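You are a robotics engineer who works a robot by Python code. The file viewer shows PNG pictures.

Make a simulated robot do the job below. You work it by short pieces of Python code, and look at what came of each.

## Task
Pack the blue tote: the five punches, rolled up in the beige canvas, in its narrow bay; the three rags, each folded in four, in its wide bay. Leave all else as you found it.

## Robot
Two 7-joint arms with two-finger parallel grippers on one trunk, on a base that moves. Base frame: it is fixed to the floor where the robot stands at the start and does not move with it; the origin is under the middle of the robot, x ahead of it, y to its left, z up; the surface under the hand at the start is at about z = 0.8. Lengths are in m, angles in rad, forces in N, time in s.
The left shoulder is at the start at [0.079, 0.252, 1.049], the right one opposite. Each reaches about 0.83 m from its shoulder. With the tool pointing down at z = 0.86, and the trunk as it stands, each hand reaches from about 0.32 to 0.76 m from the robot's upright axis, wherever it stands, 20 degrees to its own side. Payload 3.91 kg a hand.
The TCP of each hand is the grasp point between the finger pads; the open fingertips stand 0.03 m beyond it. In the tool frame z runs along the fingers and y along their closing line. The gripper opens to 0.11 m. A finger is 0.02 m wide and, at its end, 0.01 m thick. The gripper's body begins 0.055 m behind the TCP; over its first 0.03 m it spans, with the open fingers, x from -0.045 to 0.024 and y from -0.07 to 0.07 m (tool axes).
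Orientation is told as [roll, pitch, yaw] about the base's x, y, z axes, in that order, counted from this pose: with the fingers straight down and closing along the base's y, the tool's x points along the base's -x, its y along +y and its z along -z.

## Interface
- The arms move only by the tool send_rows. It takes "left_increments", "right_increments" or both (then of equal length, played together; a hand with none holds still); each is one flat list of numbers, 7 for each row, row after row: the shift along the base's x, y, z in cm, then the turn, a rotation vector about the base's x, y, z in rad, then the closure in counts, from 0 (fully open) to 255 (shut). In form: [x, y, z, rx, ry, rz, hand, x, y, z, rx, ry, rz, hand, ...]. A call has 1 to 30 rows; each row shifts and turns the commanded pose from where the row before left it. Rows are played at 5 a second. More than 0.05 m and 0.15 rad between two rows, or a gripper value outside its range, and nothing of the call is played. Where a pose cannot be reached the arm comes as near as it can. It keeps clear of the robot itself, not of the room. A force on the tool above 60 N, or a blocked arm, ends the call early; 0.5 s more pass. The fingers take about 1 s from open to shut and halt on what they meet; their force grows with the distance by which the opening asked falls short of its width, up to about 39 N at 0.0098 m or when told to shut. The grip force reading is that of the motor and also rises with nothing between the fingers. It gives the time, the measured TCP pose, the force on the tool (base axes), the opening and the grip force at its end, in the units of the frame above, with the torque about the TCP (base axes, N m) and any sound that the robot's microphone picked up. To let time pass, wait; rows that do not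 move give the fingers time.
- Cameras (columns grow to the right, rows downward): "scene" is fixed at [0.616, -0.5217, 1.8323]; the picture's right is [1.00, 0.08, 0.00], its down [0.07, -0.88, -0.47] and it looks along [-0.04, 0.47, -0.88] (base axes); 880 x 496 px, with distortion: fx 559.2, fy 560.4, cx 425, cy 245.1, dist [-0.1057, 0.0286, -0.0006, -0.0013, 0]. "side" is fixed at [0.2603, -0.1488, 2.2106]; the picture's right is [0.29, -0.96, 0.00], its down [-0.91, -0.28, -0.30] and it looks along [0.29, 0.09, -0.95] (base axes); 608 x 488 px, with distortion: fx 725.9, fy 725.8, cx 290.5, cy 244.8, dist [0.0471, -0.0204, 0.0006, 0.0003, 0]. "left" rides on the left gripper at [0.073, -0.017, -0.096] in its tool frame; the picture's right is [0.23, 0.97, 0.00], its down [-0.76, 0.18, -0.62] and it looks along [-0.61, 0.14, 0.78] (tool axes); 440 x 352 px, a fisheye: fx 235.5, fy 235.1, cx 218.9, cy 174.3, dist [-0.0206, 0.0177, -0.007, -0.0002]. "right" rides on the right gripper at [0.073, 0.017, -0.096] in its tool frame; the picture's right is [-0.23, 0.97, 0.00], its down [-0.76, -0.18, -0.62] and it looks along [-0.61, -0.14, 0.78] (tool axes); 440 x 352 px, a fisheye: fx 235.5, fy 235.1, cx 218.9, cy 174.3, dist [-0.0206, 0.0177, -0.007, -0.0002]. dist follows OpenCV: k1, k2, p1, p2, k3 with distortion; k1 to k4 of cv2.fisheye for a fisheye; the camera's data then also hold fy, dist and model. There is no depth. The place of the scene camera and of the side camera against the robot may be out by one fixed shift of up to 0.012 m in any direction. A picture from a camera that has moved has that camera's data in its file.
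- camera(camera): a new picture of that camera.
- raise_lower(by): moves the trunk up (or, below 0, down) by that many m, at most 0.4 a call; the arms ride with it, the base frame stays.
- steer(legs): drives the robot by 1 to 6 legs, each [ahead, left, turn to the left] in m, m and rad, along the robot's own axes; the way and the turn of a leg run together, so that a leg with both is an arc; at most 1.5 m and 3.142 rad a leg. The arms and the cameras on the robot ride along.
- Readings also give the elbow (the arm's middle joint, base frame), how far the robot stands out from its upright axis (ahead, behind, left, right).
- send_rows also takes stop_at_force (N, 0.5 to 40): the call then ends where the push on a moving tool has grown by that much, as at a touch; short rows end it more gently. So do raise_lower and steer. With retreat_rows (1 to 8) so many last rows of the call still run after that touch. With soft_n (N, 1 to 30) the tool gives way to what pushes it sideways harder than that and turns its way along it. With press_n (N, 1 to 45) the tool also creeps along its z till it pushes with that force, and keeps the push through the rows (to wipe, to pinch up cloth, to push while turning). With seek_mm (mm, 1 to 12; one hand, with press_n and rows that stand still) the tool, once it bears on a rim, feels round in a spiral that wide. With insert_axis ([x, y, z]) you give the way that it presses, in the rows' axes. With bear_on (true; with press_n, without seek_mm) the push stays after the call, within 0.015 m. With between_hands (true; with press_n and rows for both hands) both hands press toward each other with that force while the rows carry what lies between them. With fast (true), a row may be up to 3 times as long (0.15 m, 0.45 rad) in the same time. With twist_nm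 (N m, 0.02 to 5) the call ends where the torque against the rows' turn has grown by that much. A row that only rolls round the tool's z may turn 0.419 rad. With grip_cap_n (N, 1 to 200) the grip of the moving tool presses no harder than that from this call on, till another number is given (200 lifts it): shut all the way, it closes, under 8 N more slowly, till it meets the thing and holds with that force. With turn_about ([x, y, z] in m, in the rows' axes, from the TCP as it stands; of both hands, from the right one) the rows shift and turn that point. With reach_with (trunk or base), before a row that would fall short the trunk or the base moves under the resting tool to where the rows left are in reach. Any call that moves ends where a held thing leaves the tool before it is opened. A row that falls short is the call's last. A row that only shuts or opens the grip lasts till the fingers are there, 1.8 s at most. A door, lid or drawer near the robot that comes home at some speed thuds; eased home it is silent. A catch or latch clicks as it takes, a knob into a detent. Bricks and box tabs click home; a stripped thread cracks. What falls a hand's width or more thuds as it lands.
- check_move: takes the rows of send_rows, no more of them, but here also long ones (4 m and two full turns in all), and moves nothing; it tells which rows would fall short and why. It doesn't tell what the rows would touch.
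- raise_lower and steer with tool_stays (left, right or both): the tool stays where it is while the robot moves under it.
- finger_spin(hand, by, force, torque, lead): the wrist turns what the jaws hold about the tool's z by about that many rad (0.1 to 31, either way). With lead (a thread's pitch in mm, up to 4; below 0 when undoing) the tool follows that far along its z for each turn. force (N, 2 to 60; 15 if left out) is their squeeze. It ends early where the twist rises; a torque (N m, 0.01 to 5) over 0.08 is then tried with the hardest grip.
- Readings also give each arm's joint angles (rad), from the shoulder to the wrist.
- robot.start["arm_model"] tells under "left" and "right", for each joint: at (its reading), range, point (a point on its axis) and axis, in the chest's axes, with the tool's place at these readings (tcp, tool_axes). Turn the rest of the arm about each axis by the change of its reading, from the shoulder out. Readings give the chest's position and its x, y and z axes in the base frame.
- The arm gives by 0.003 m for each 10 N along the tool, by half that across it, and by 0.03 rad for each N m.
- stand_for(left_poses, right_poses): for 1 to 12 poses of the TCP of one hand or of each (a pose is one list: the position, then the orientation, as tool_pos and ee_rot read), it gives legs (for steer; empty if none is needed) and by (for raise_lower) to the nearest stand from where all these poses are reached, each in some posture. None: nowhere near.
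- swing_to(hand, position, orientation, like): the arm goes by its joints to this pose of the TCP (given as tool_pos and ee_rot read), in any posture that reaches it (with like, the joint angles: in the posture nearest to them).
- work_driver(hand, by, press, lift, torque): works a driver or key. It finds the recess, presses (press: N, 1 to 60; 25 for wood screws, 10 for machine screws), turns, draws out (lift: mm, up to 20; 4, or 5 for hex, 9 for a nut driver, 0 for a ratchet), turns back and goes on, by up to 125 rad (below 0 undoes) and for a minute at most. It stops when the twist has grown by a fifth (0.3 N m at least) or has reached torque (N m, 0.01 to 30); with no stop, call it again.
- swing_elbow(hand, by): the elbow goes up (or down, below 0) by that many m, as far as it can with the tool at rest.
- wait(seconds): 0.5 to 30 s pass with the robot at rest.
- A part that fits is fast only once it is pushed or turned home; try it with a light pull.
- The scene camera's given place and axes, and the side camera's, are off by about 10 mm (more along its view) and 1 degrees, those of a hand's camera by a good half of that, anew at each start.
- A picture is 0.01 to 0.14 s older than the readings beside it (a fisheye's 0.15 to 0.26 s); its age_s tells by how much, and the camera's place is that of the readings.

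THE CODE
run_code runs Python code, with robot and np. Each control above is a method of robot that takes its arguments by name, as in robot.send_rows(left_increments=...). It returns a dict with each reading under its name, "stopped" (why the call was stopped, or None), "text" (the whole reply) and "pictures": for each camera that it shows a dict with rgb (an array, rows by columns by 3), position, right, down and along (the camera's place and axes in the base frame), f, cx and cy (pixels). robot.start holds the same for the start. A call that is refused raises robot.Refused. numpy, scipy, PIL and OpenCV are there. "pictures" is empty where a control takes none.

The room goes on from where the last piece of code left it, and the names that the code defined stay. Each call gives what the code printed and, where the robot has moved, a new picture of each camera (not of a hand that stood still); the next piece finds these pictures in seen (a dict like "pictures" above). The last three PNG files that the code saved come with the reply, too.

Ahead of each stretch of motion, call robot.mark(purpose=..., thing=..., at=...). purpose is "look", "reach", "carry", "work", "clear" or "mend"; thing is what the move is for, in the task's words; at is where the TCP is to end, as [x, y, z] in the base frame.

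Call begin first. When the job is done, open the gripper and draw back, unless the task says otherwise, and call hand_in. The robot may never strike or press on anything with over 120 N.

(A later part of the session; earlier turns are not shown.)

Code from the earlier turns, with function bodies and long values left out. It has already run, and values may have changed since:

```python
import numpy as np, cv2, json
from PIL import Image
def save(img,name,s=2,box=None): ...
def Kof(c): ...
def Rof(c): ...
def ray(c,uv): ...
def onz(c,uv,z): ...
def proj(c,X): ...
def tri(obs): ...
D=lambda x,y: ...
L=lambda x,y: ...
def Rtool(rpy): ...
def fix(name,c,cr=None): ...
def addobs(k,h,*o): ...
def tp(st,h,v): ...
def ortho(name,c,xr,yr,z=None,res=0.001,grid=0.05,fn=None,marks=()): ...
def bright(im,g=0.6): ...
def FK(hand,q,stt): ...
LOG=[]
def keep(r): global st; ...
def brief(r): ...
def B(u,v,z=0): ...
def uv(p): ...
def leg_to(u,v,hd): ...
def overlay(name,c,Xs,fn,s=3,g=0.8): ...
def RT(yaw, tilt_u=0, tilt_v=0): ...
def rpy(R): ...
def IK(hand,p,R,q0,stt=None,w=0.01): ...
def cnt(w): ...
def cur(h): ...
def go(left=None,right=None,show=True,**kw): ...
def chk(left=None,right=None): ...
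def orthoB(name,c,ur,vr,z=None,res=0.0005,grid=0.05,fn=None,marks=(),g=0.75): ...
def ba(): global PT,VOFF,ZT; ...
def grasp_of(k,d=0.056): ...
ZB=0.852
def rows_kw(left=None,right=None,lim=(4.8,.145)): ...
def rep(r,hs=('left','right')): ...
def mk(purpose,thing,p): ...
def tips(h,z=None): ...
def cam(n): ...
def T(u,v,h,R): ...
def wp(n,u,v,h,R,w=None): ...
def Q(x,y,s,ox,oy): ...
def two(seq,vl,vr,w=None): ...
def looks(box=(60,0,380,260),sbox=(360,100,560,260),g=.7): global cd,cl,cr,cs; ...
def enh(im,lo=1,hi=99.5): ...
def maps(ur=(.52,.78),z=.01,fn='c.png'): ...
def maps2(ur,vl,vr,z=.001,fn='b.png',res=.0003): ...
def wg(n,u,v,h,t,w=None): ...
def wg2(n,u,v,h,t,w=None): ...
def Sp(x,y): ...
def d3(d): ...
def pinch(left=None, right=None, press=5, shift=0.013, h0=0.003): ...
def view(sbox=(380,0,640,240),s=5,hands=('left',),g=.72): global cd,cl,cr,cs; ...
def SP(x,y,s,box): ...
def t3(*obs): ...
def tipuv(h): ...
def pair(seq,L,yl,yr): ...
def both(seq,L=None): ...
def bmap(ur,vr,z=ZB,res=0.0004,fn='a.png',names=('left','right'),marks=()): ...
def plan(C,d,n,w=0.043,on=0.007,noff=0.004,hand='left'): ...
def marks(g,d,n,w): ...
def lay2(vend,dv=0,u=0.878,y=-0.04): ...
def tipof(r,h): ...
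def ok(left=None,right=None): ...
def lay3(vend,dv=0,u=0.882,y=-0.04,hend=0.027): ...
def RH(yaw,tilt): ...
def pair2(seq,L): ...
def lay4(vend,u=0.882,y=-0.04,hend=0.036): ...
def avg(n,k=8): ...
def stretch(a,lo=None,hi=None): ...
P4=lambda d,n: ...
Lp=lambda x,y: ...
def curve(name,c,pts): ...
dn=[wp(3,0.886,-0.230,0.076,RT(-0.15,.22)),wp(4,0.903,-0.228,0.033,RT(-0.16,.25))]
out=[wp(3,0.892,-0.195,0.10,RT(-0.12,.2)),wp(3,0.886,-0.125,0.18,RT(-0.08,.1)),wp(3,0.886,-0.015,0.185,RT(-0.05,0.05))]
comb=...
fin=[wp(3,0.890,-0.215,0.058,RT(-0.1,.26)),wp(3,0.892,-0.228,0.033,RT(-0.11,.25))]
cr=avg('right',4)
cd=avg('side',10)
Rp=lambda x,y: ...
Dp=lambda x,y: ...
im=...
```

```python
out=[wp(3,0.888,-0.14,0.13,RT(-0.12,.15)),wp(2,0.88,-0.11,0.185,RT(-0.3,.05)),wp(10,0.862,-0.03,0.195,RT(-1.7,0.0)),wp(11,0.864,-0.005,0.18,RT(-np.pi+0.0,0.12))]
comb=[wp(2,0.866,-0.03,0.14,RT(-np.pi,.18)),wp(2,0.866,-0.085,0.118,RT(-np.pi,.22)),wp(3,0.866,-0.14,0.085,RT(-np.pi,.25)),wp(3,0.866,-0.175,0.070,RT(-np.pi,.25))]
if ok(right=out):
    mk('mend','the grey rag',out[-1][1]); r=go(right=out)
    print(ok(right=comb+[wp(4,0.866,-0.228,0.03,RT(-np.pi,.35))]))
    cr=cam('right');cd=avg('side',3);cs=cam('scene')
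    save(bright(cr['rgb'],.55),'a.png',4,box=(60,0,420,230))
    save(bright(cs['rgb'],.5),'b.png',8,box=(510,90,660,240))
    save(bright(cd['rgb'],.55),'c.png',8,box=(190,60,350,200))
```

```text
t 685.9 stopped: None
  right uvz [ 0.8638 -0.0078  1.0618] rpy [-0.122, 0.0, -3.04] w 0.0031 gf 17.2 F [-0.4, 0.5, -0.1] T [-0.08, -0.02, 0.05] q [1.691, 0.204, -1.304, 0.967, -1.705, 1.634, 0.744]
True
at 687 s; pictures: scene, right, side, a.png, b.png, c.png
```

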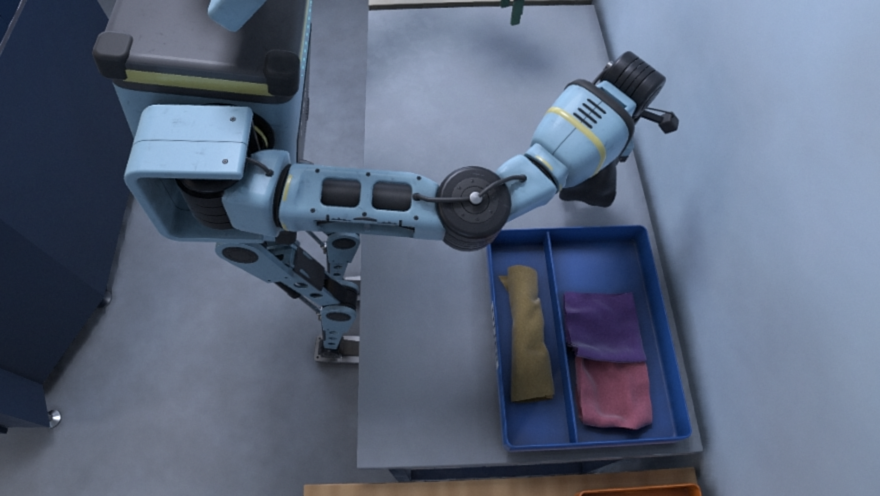

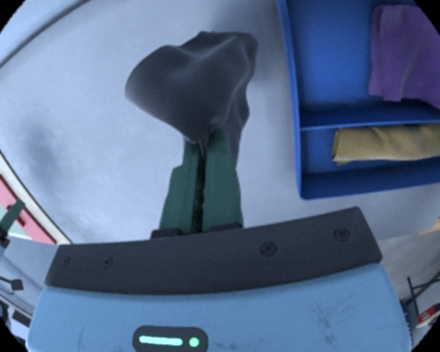

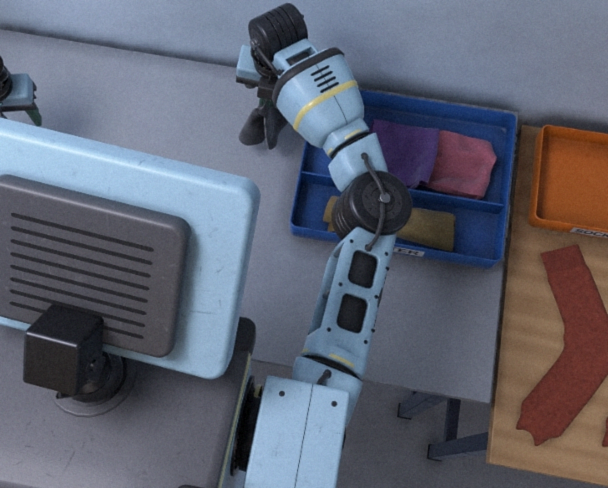

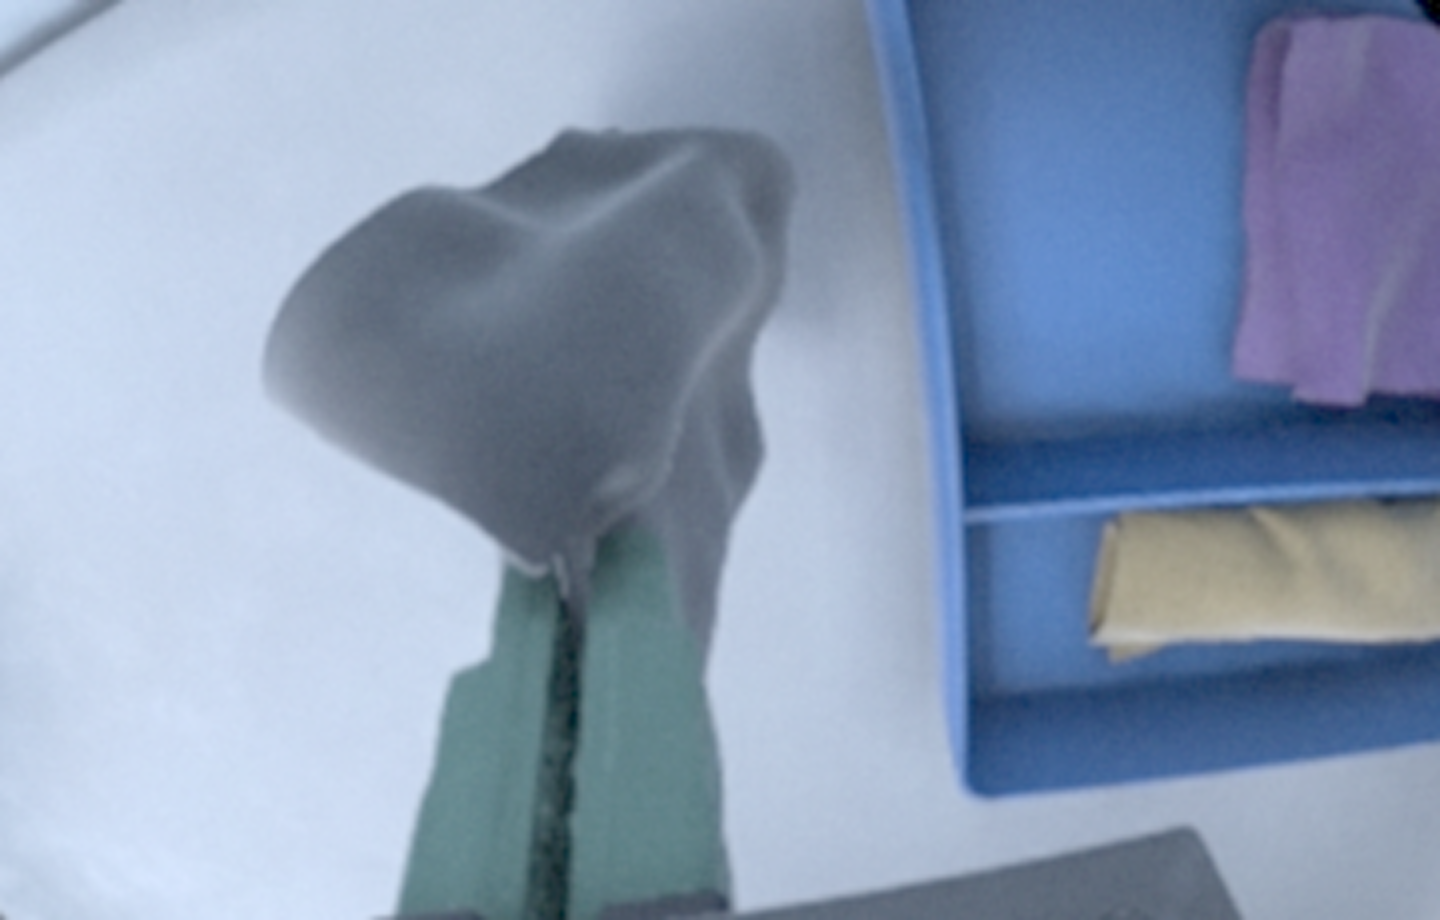

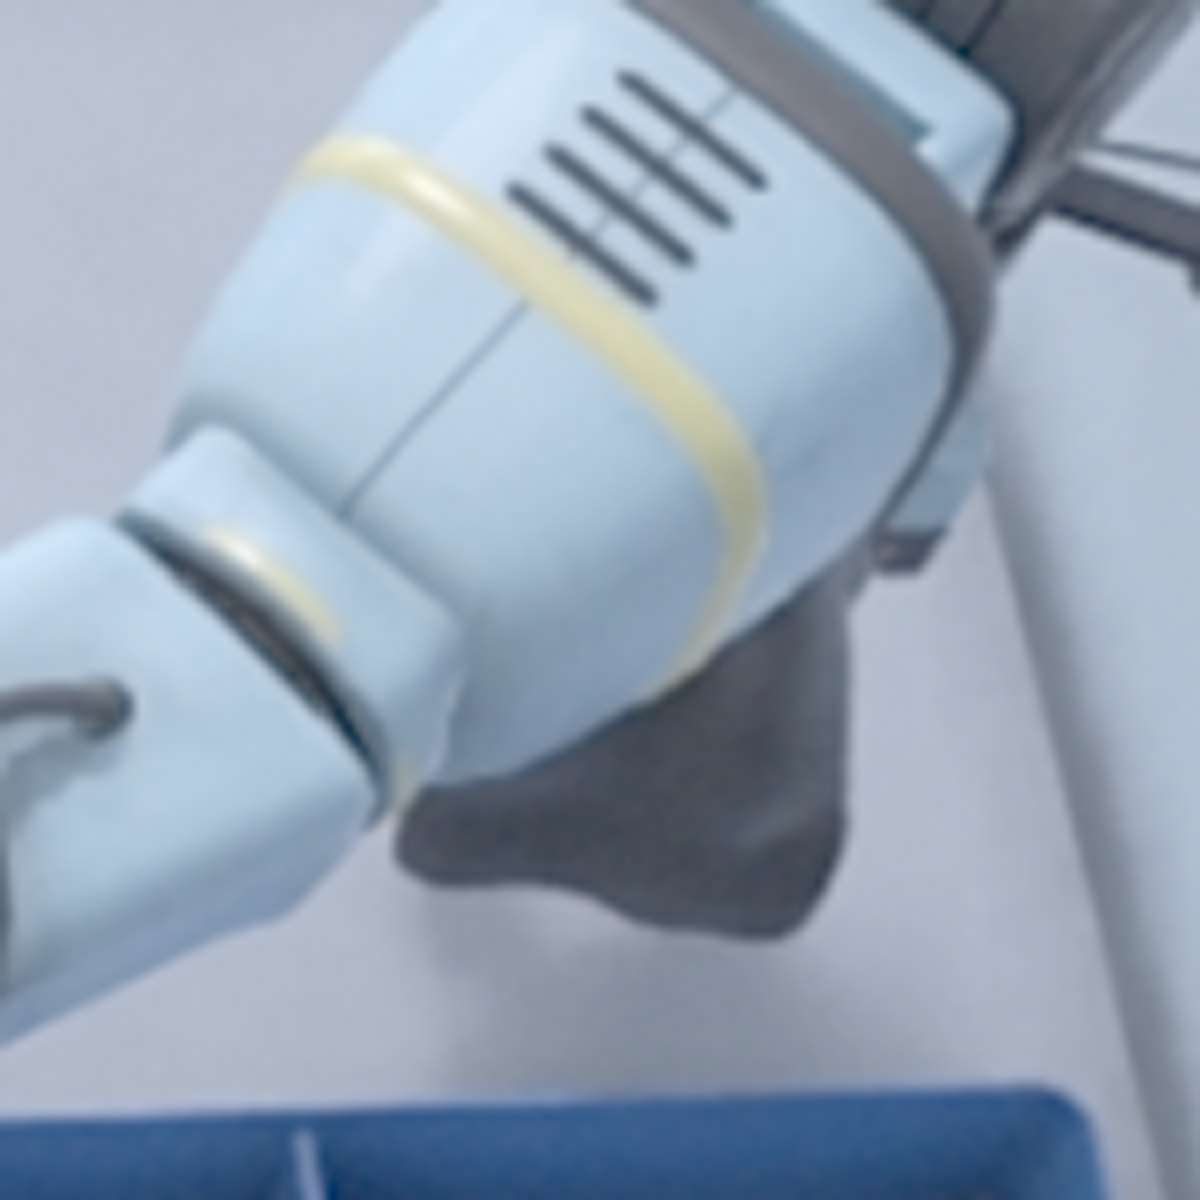

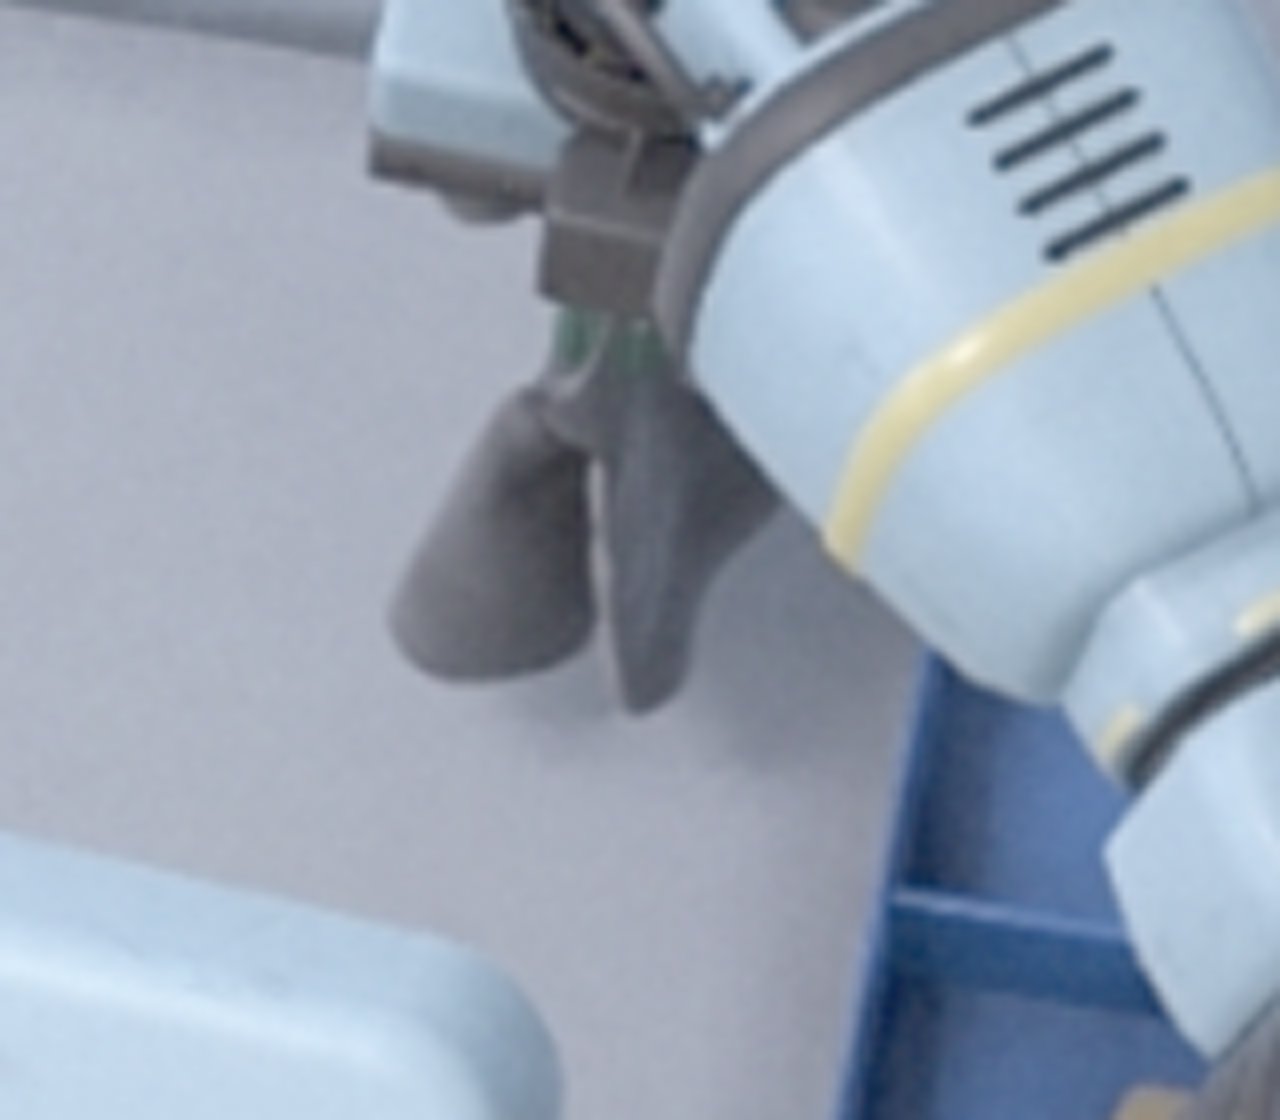

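```python
comb=[wp(2,0.866,-0.03,0.135,RT(-np.pi,.22)),wp(2,0.866,-0.085,0.105,RT(-np.pi,.34)),wp(3,0.866,-0.135,0.078,RT(-np.pi,.42))]
if ok(right=comb):
    mk('mend','the grey rag',comb[-1][1]); r=go(right=comb)
    cr=cam('right');cd=avg('side',3);cs=cam('scene')
    save(bright(cr['rgb'],.55),'a.png',4,box=(20,0,380,230))
    save(bright(cs['rgb'],.5),'b.png',8,box=(520,150,670,300))
    save(bright(cd['rgb'],.55),'c.png',8,box=(250,70,410,210))
```

```text
t 692.6 stopped: None
  right uvz [ 0.8659 -0.1471  0.958 ] rpy [-0.421, -0.002, -3.039] w 0.0031 gf 16.8 F [-0.5, 0.4, -0.2] T [-0.03, -0.03, 0.01] q [1.417, 0.525, -1.134, 0.998, -1.581, 1.429, 0.372]
at 693 s; pictures: scene, right, side, a.png, b.png, c.png
```

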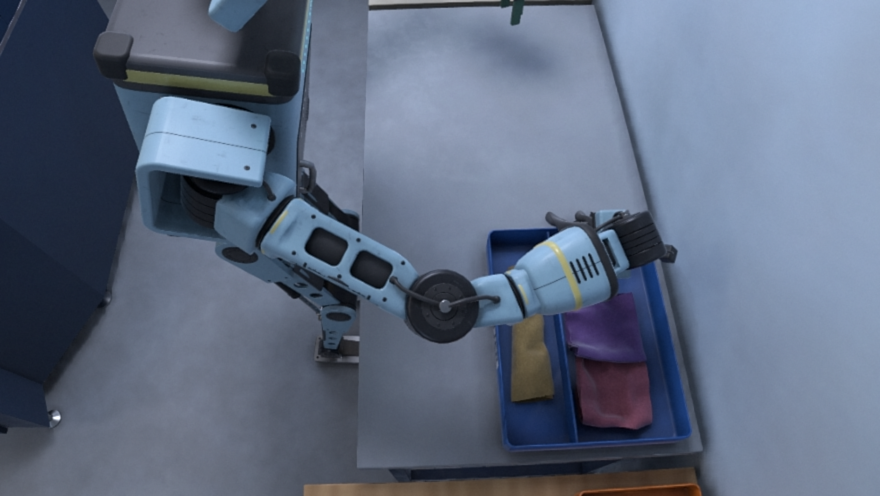

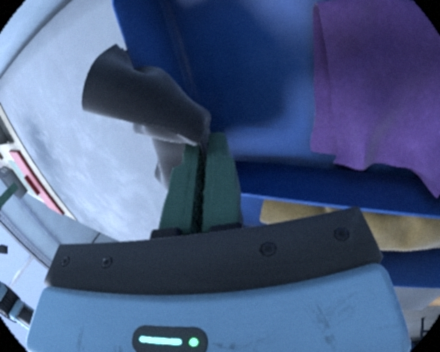

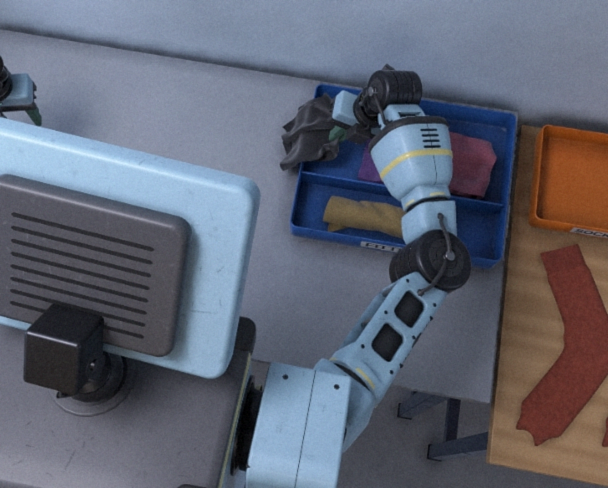

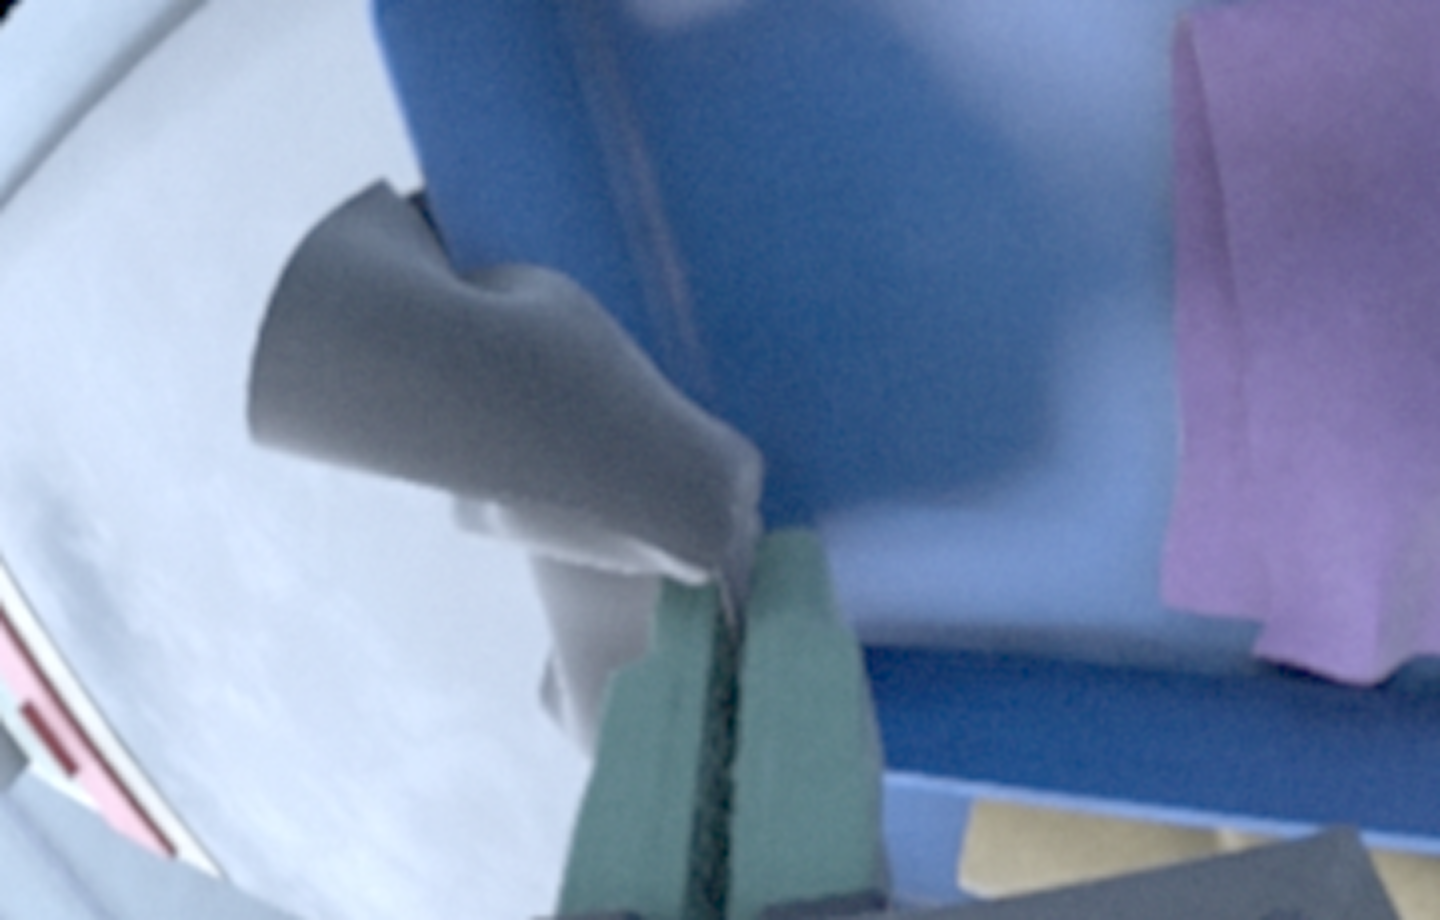

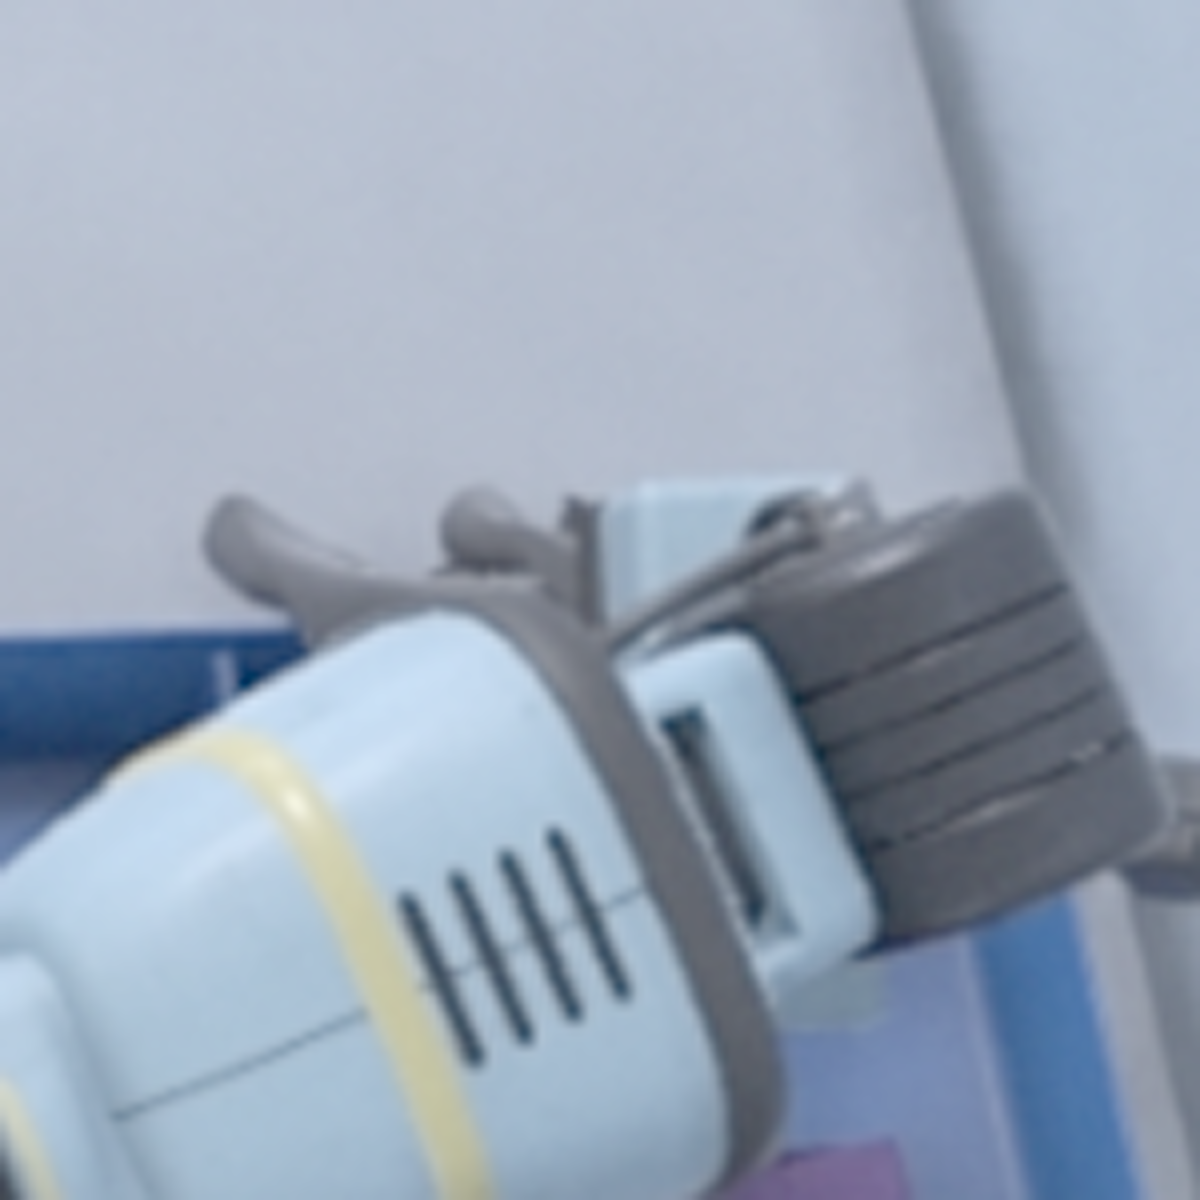

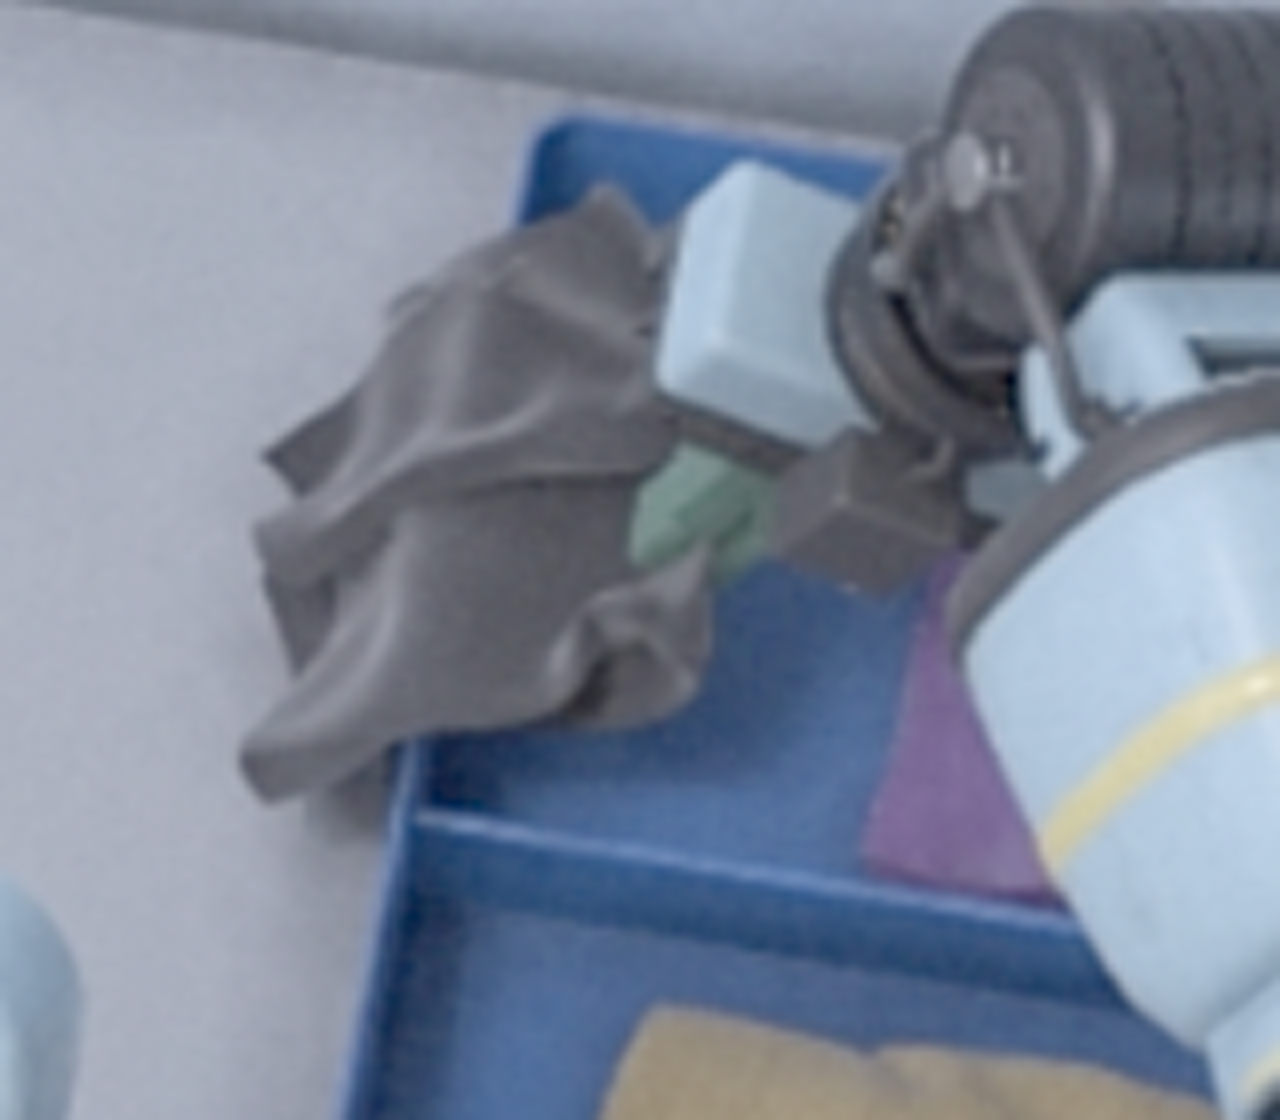

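```python
P_=-np.pi
back=[wp(3,0.866,-0.16,0.145,RT(P_,.15)),wp(2,0.866,-0.135,0.14,RT(P_,-.05)),wp(2,0.864,-0.075,0.118,RT(P_+.05,-.18)),wp(3,0.853,-0.018,0.085,RT(P_+.15,-.24)),wp(3,0.838,0.03,0.065,RT(P_+.25,-.24)),
      wp(3,0.805,0.095,0.03,RT(P_+.4,-.2)),wp(3,0.775,0.15,0.014,RT(P_+.45,-.15))]
if ok(right=back):
    mk('mend','the grey rag',back[-1][1]); r=go(right=back)
    cr=avg('right',2);cd=avg('side',3);cs=avg('scene',2);cl=cam('left')
    save(bright(cr['rgb'],.5),'a.png',4,box=(80,0,440,230))
    bmap((0.68,0.92),(-0.04,0.24),res=0.0004,fn='b.png',names=('right','scene','side'),z=ZB+.003)
```

```text
t 697.3 stopped: None
  right uvz [0.7753 0.1549 0.896 ] rpy [0.136, -0.066, -2.599] w 0.0031 gf 17.0 F [-0.6, -0.2, 1.9] T [-0.02, -0.09, 0.01] q [1.477, -0.295, -1.536, 0.656, -1.944, 1.534, 0.532]
at 697 s; pictures: scene, right, side, a.png, b.png
```

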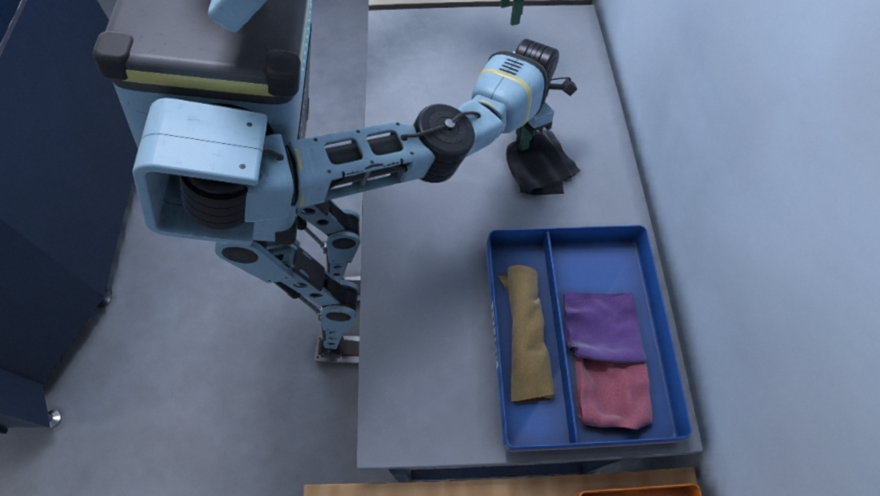

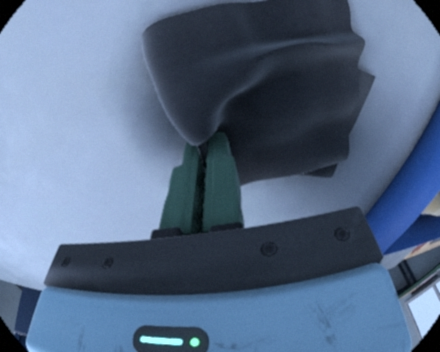

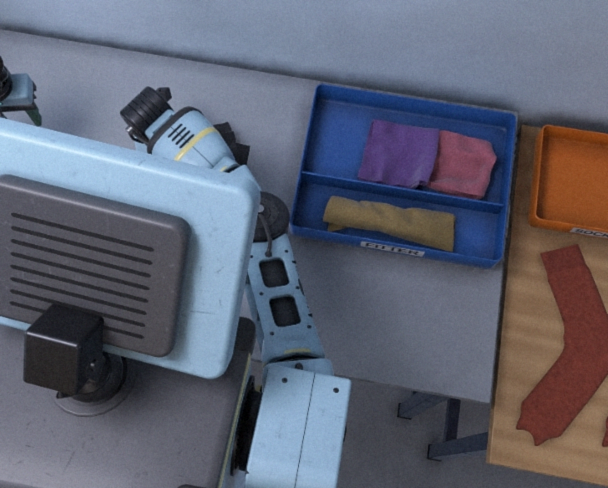

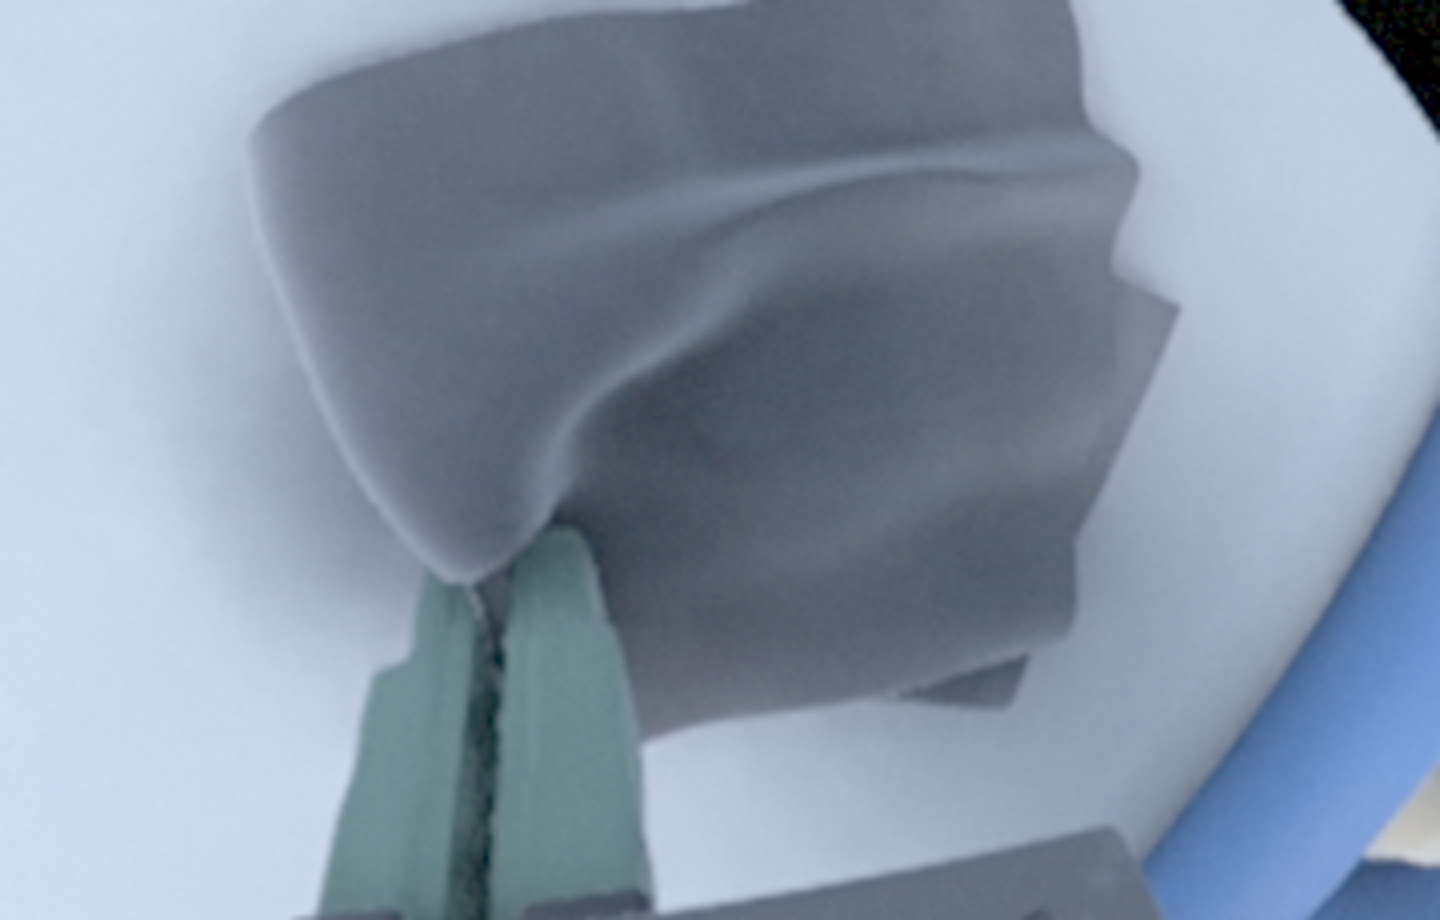

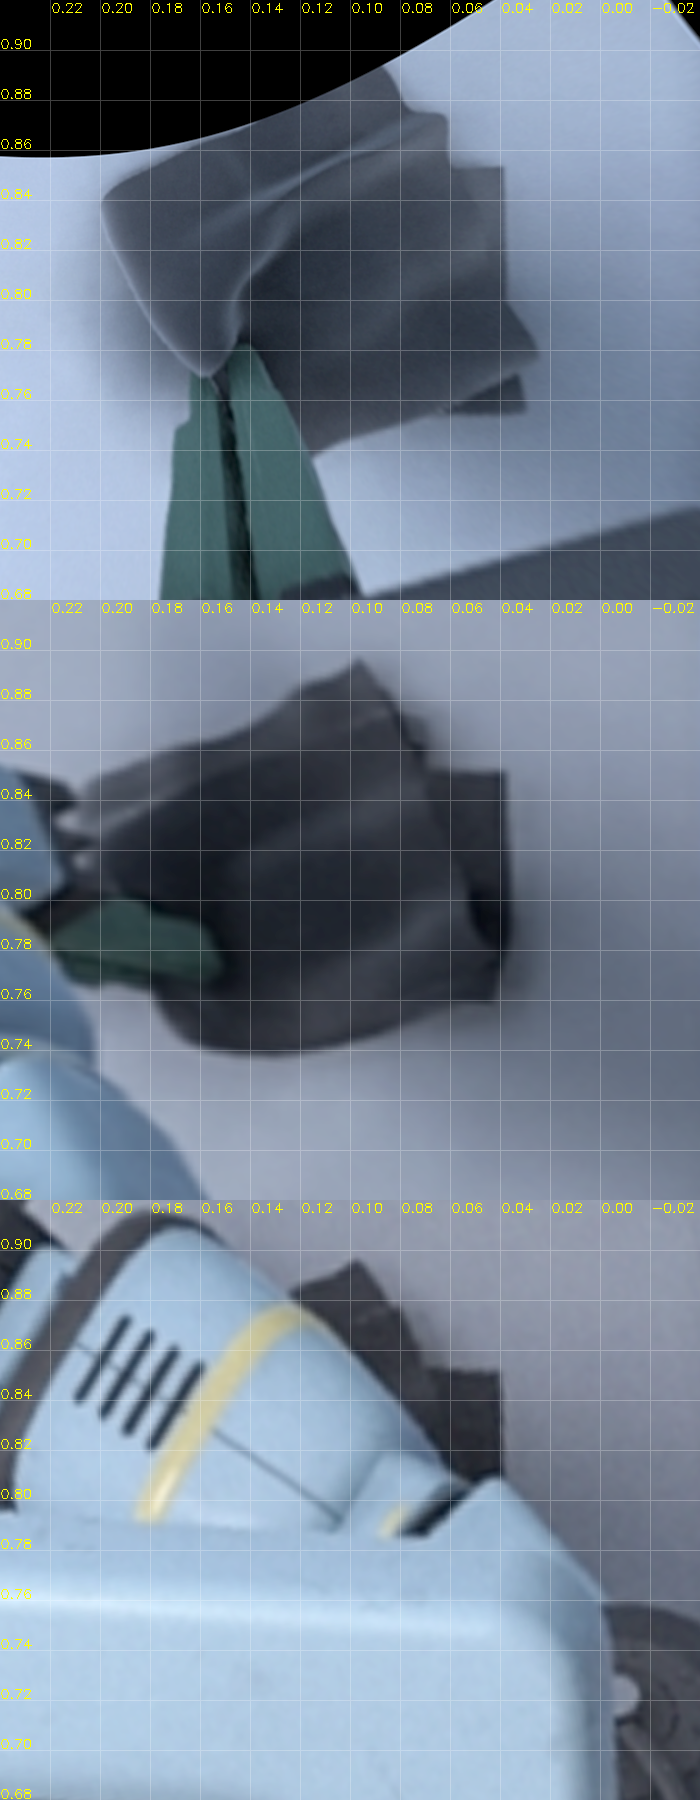

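```python
print([ (r0['time'],list(r0['pictures'].keys())) for r0 in LOG if r0.get('pictures')][:10])
import os,glob
print(glob.glob('*.png'))
cs=avg('scene',16); cd=avg('side',16)
im=np.vstack([orthoB('scene',cs,(0.78,1.0),(-0.49,-0.15),z=ZB+.012,res=0.0003,grid=0.02,g=.6),orthoB('side',cd,(0.78,1.0),(-0.49,-0.15),z=ZB+.012,res=0.0003,grid=0.02,g=.6)])
Image.fromarray(im).save('a.png')
save(bright(cs['rgb'],.45),'b.png',12,box=(495,115,590,205))
```

```text
[]
['a.png', 'c.png', 'b.png']
at 697 s; pictures: a.png, b.png
```

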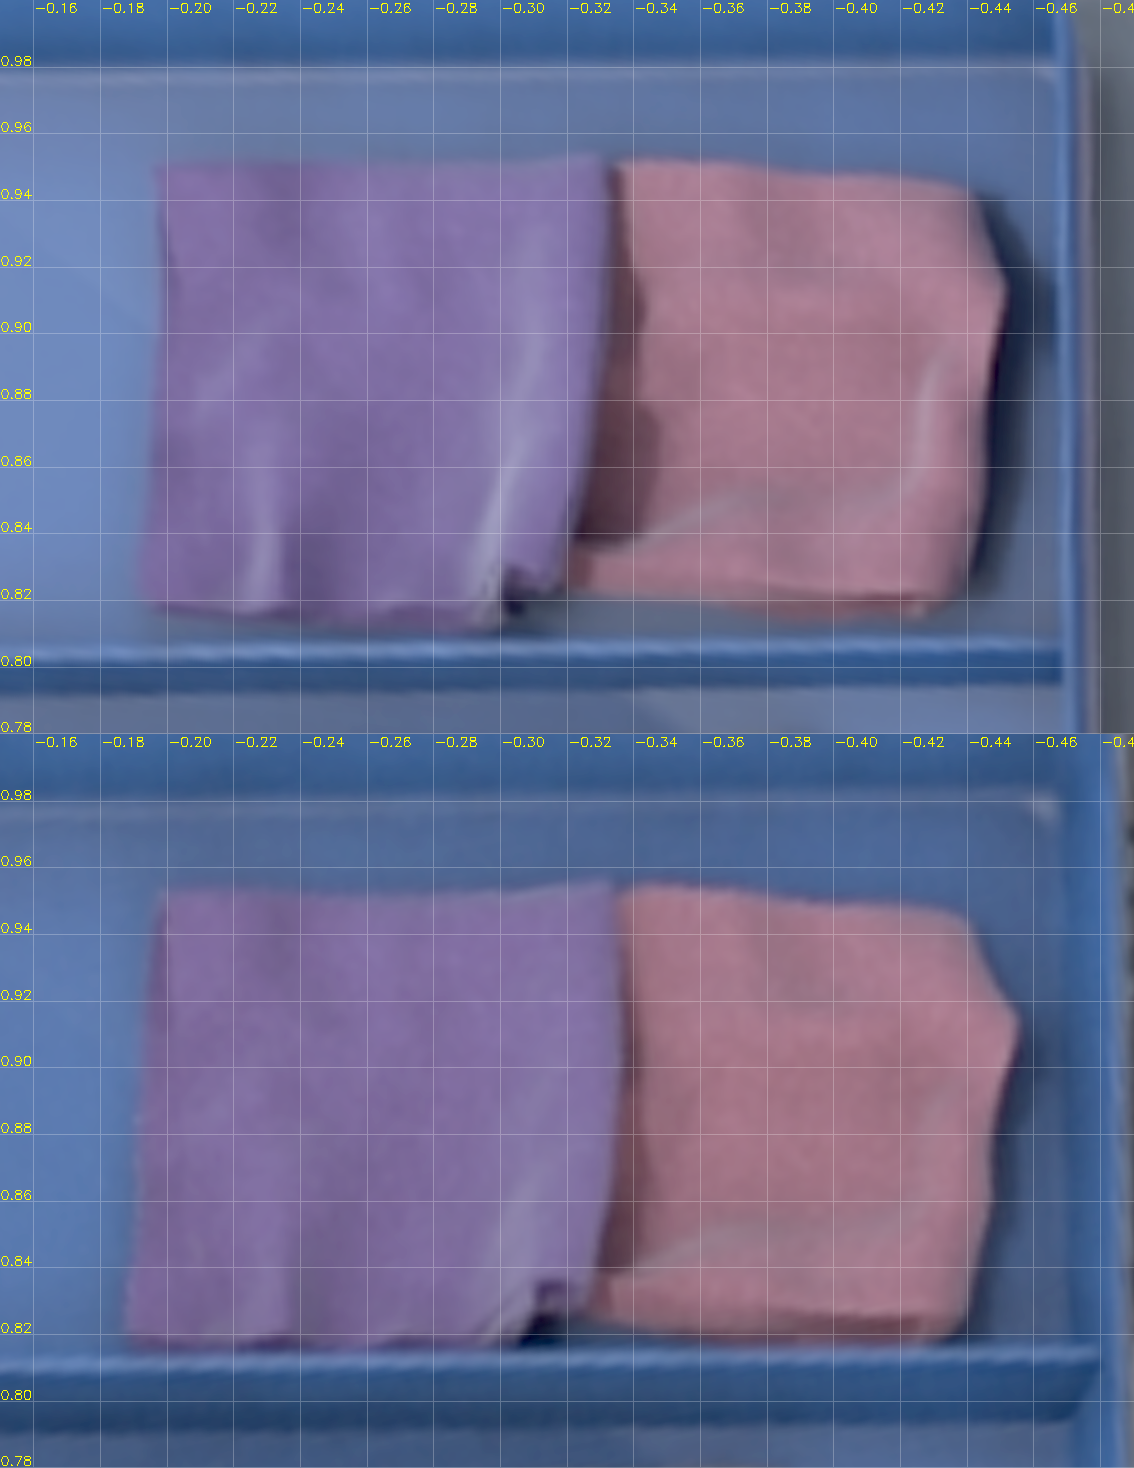

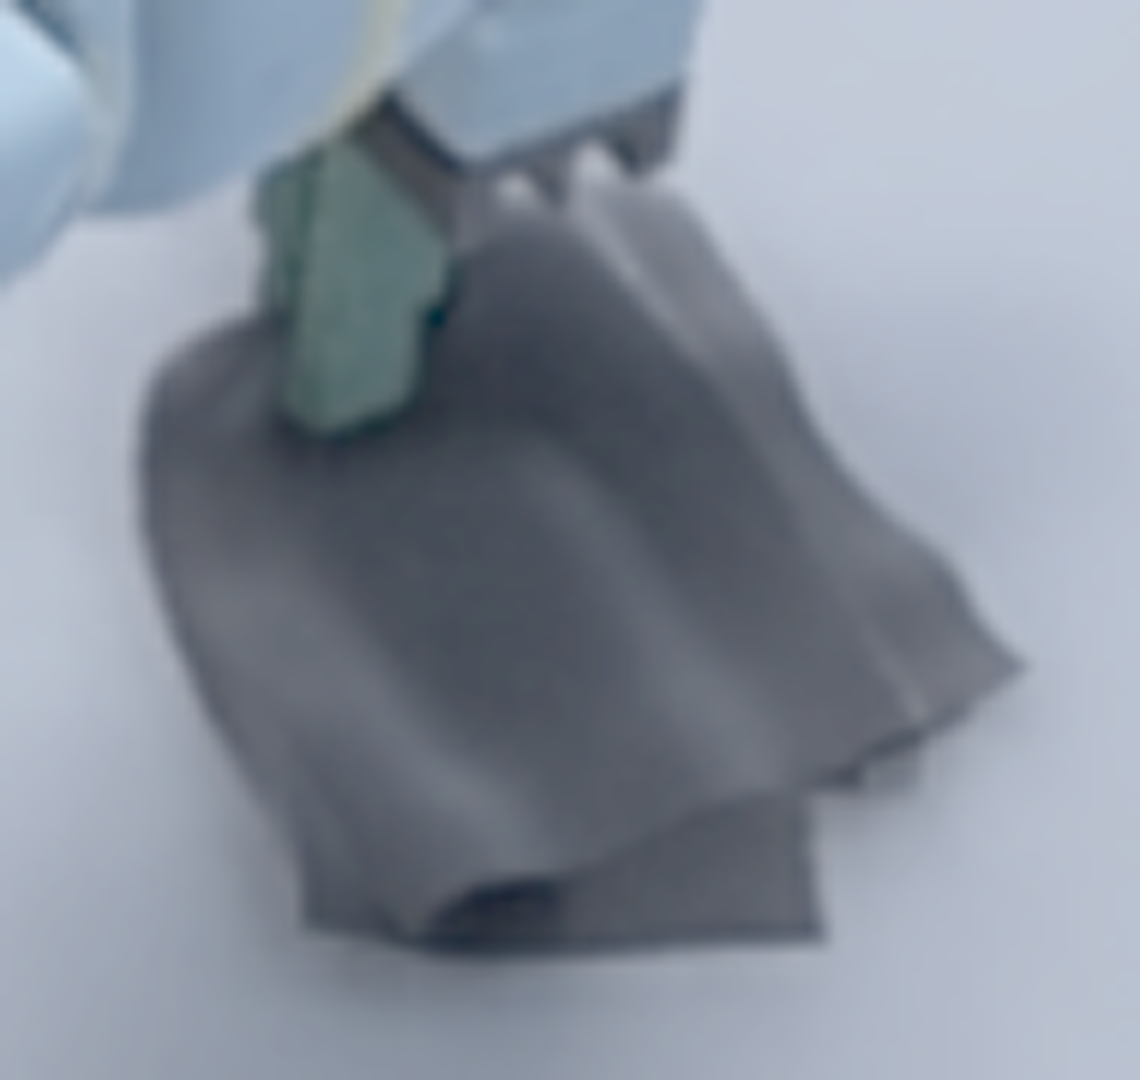

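```python
p=tipuv('right'); o=np.array([-np.sin(.45),np.cos(.45)]); R0=RT(P_+.45,-.15)
C3=np.array([0.853,0.038]); d3_=np.array([-0.997,-0.08]); n3=np.array([-0.08,0.997]); R3=RT(-1.49)
g3=C3+d3_*(0.008+0.016)+n3*0.002
r_=[wp(3,*(p[:2]+0.013*o),0.016,R0,0.03),wp(3,*(p[:2]+0.03*o),0.07,RT(P_+.6,-.1),0.032),wp(5,0.815,0.07,0.075,RT(-1.85)),wp(3,*(g3-0.004*n3),0.04,R3,0.032)]
if ok(right=r_):
    mk('mend','the grey rag',r_[-1][1]); r=go(right=r_)
    cr=avg('right',4);cd=avg('side',3);cs=avg('scene',3)
    save(bright(cr['rgb'],.5),'a.png',4,box=(40,0,400,230))
    bmap((0.72,0.92),(-0.02,0.22),res=0.0003,fn='b.png',names=('right','scene'),z=ZB+.001,marks=marks(g3,d3_,n3,0.032))
```

```text
right hand would fall short: row 3 (row 3: the arm would meet the robot's body; short by 0.005 m and 0.0 rad; another posture of the arm reaches the last pose; with reach_with the robot looks for a place from which the rows are in reach)
at 697 s; pictures: scene, side
```

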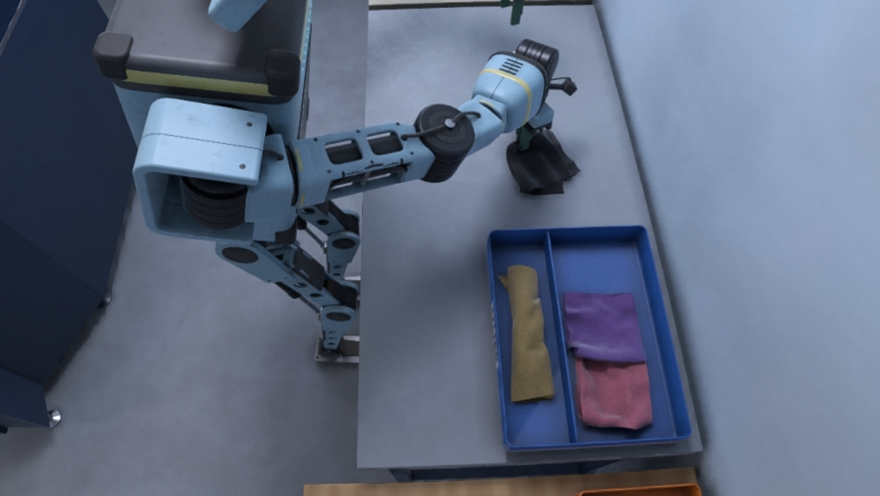

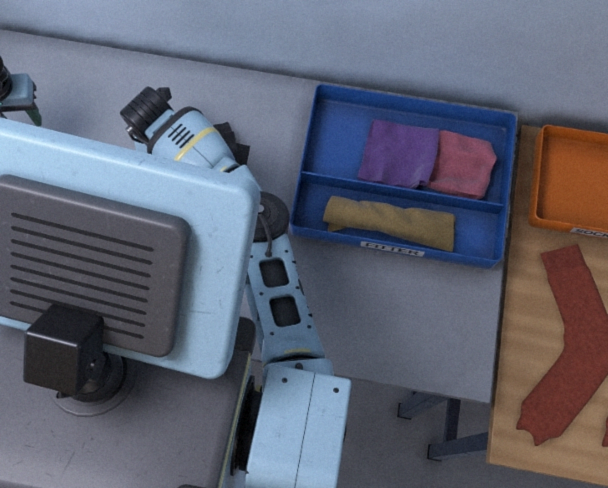

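```python
r_=[wp(3,*(p[:2]+0.012*o),0.017,RT(P_+.45,-.04),0.03),wp(3,*(p[:2]+0.025*o),0.07,RT(P_+.6,0),0.032),wp(6,0.815,0.07,0.075,RT(-1.85)),wp(3,*(g3-0.004*n3),0.04,R3,0.032)]
if ok(right=r_):
    mk('mend','the grey rag',r_[-1][1]); r=go(right=r_)
    cr=avg('right',4);cd=avg('side',3);cs=avg('scene',3)
    save(bright(cr['rgb'],.5),'a.png',4,box=(40,0,400,230))
    bmap((0.72,0.92),(-0.02,0.22),res=0.0003,fn='b.png',names=('right','scene'),z=ZB+.001,marks=marks(g3,d3_,n3,0.032))
```

```text
t 700.7 stopped: None
  right uvz [0.8293 0.0339 0.921 ] rpy [0.003, 0.004, -1.386] w 0.0304 gf 0.0 F [-0.7, -0.2, 0.7] T [0.03, -0.06, 0.03] q [1.538, 0.108, -1.515, 0.976, -1.799, 1.445, -0.782]
at 701 s; pictures: scene, right, side, a.png, b.png
```

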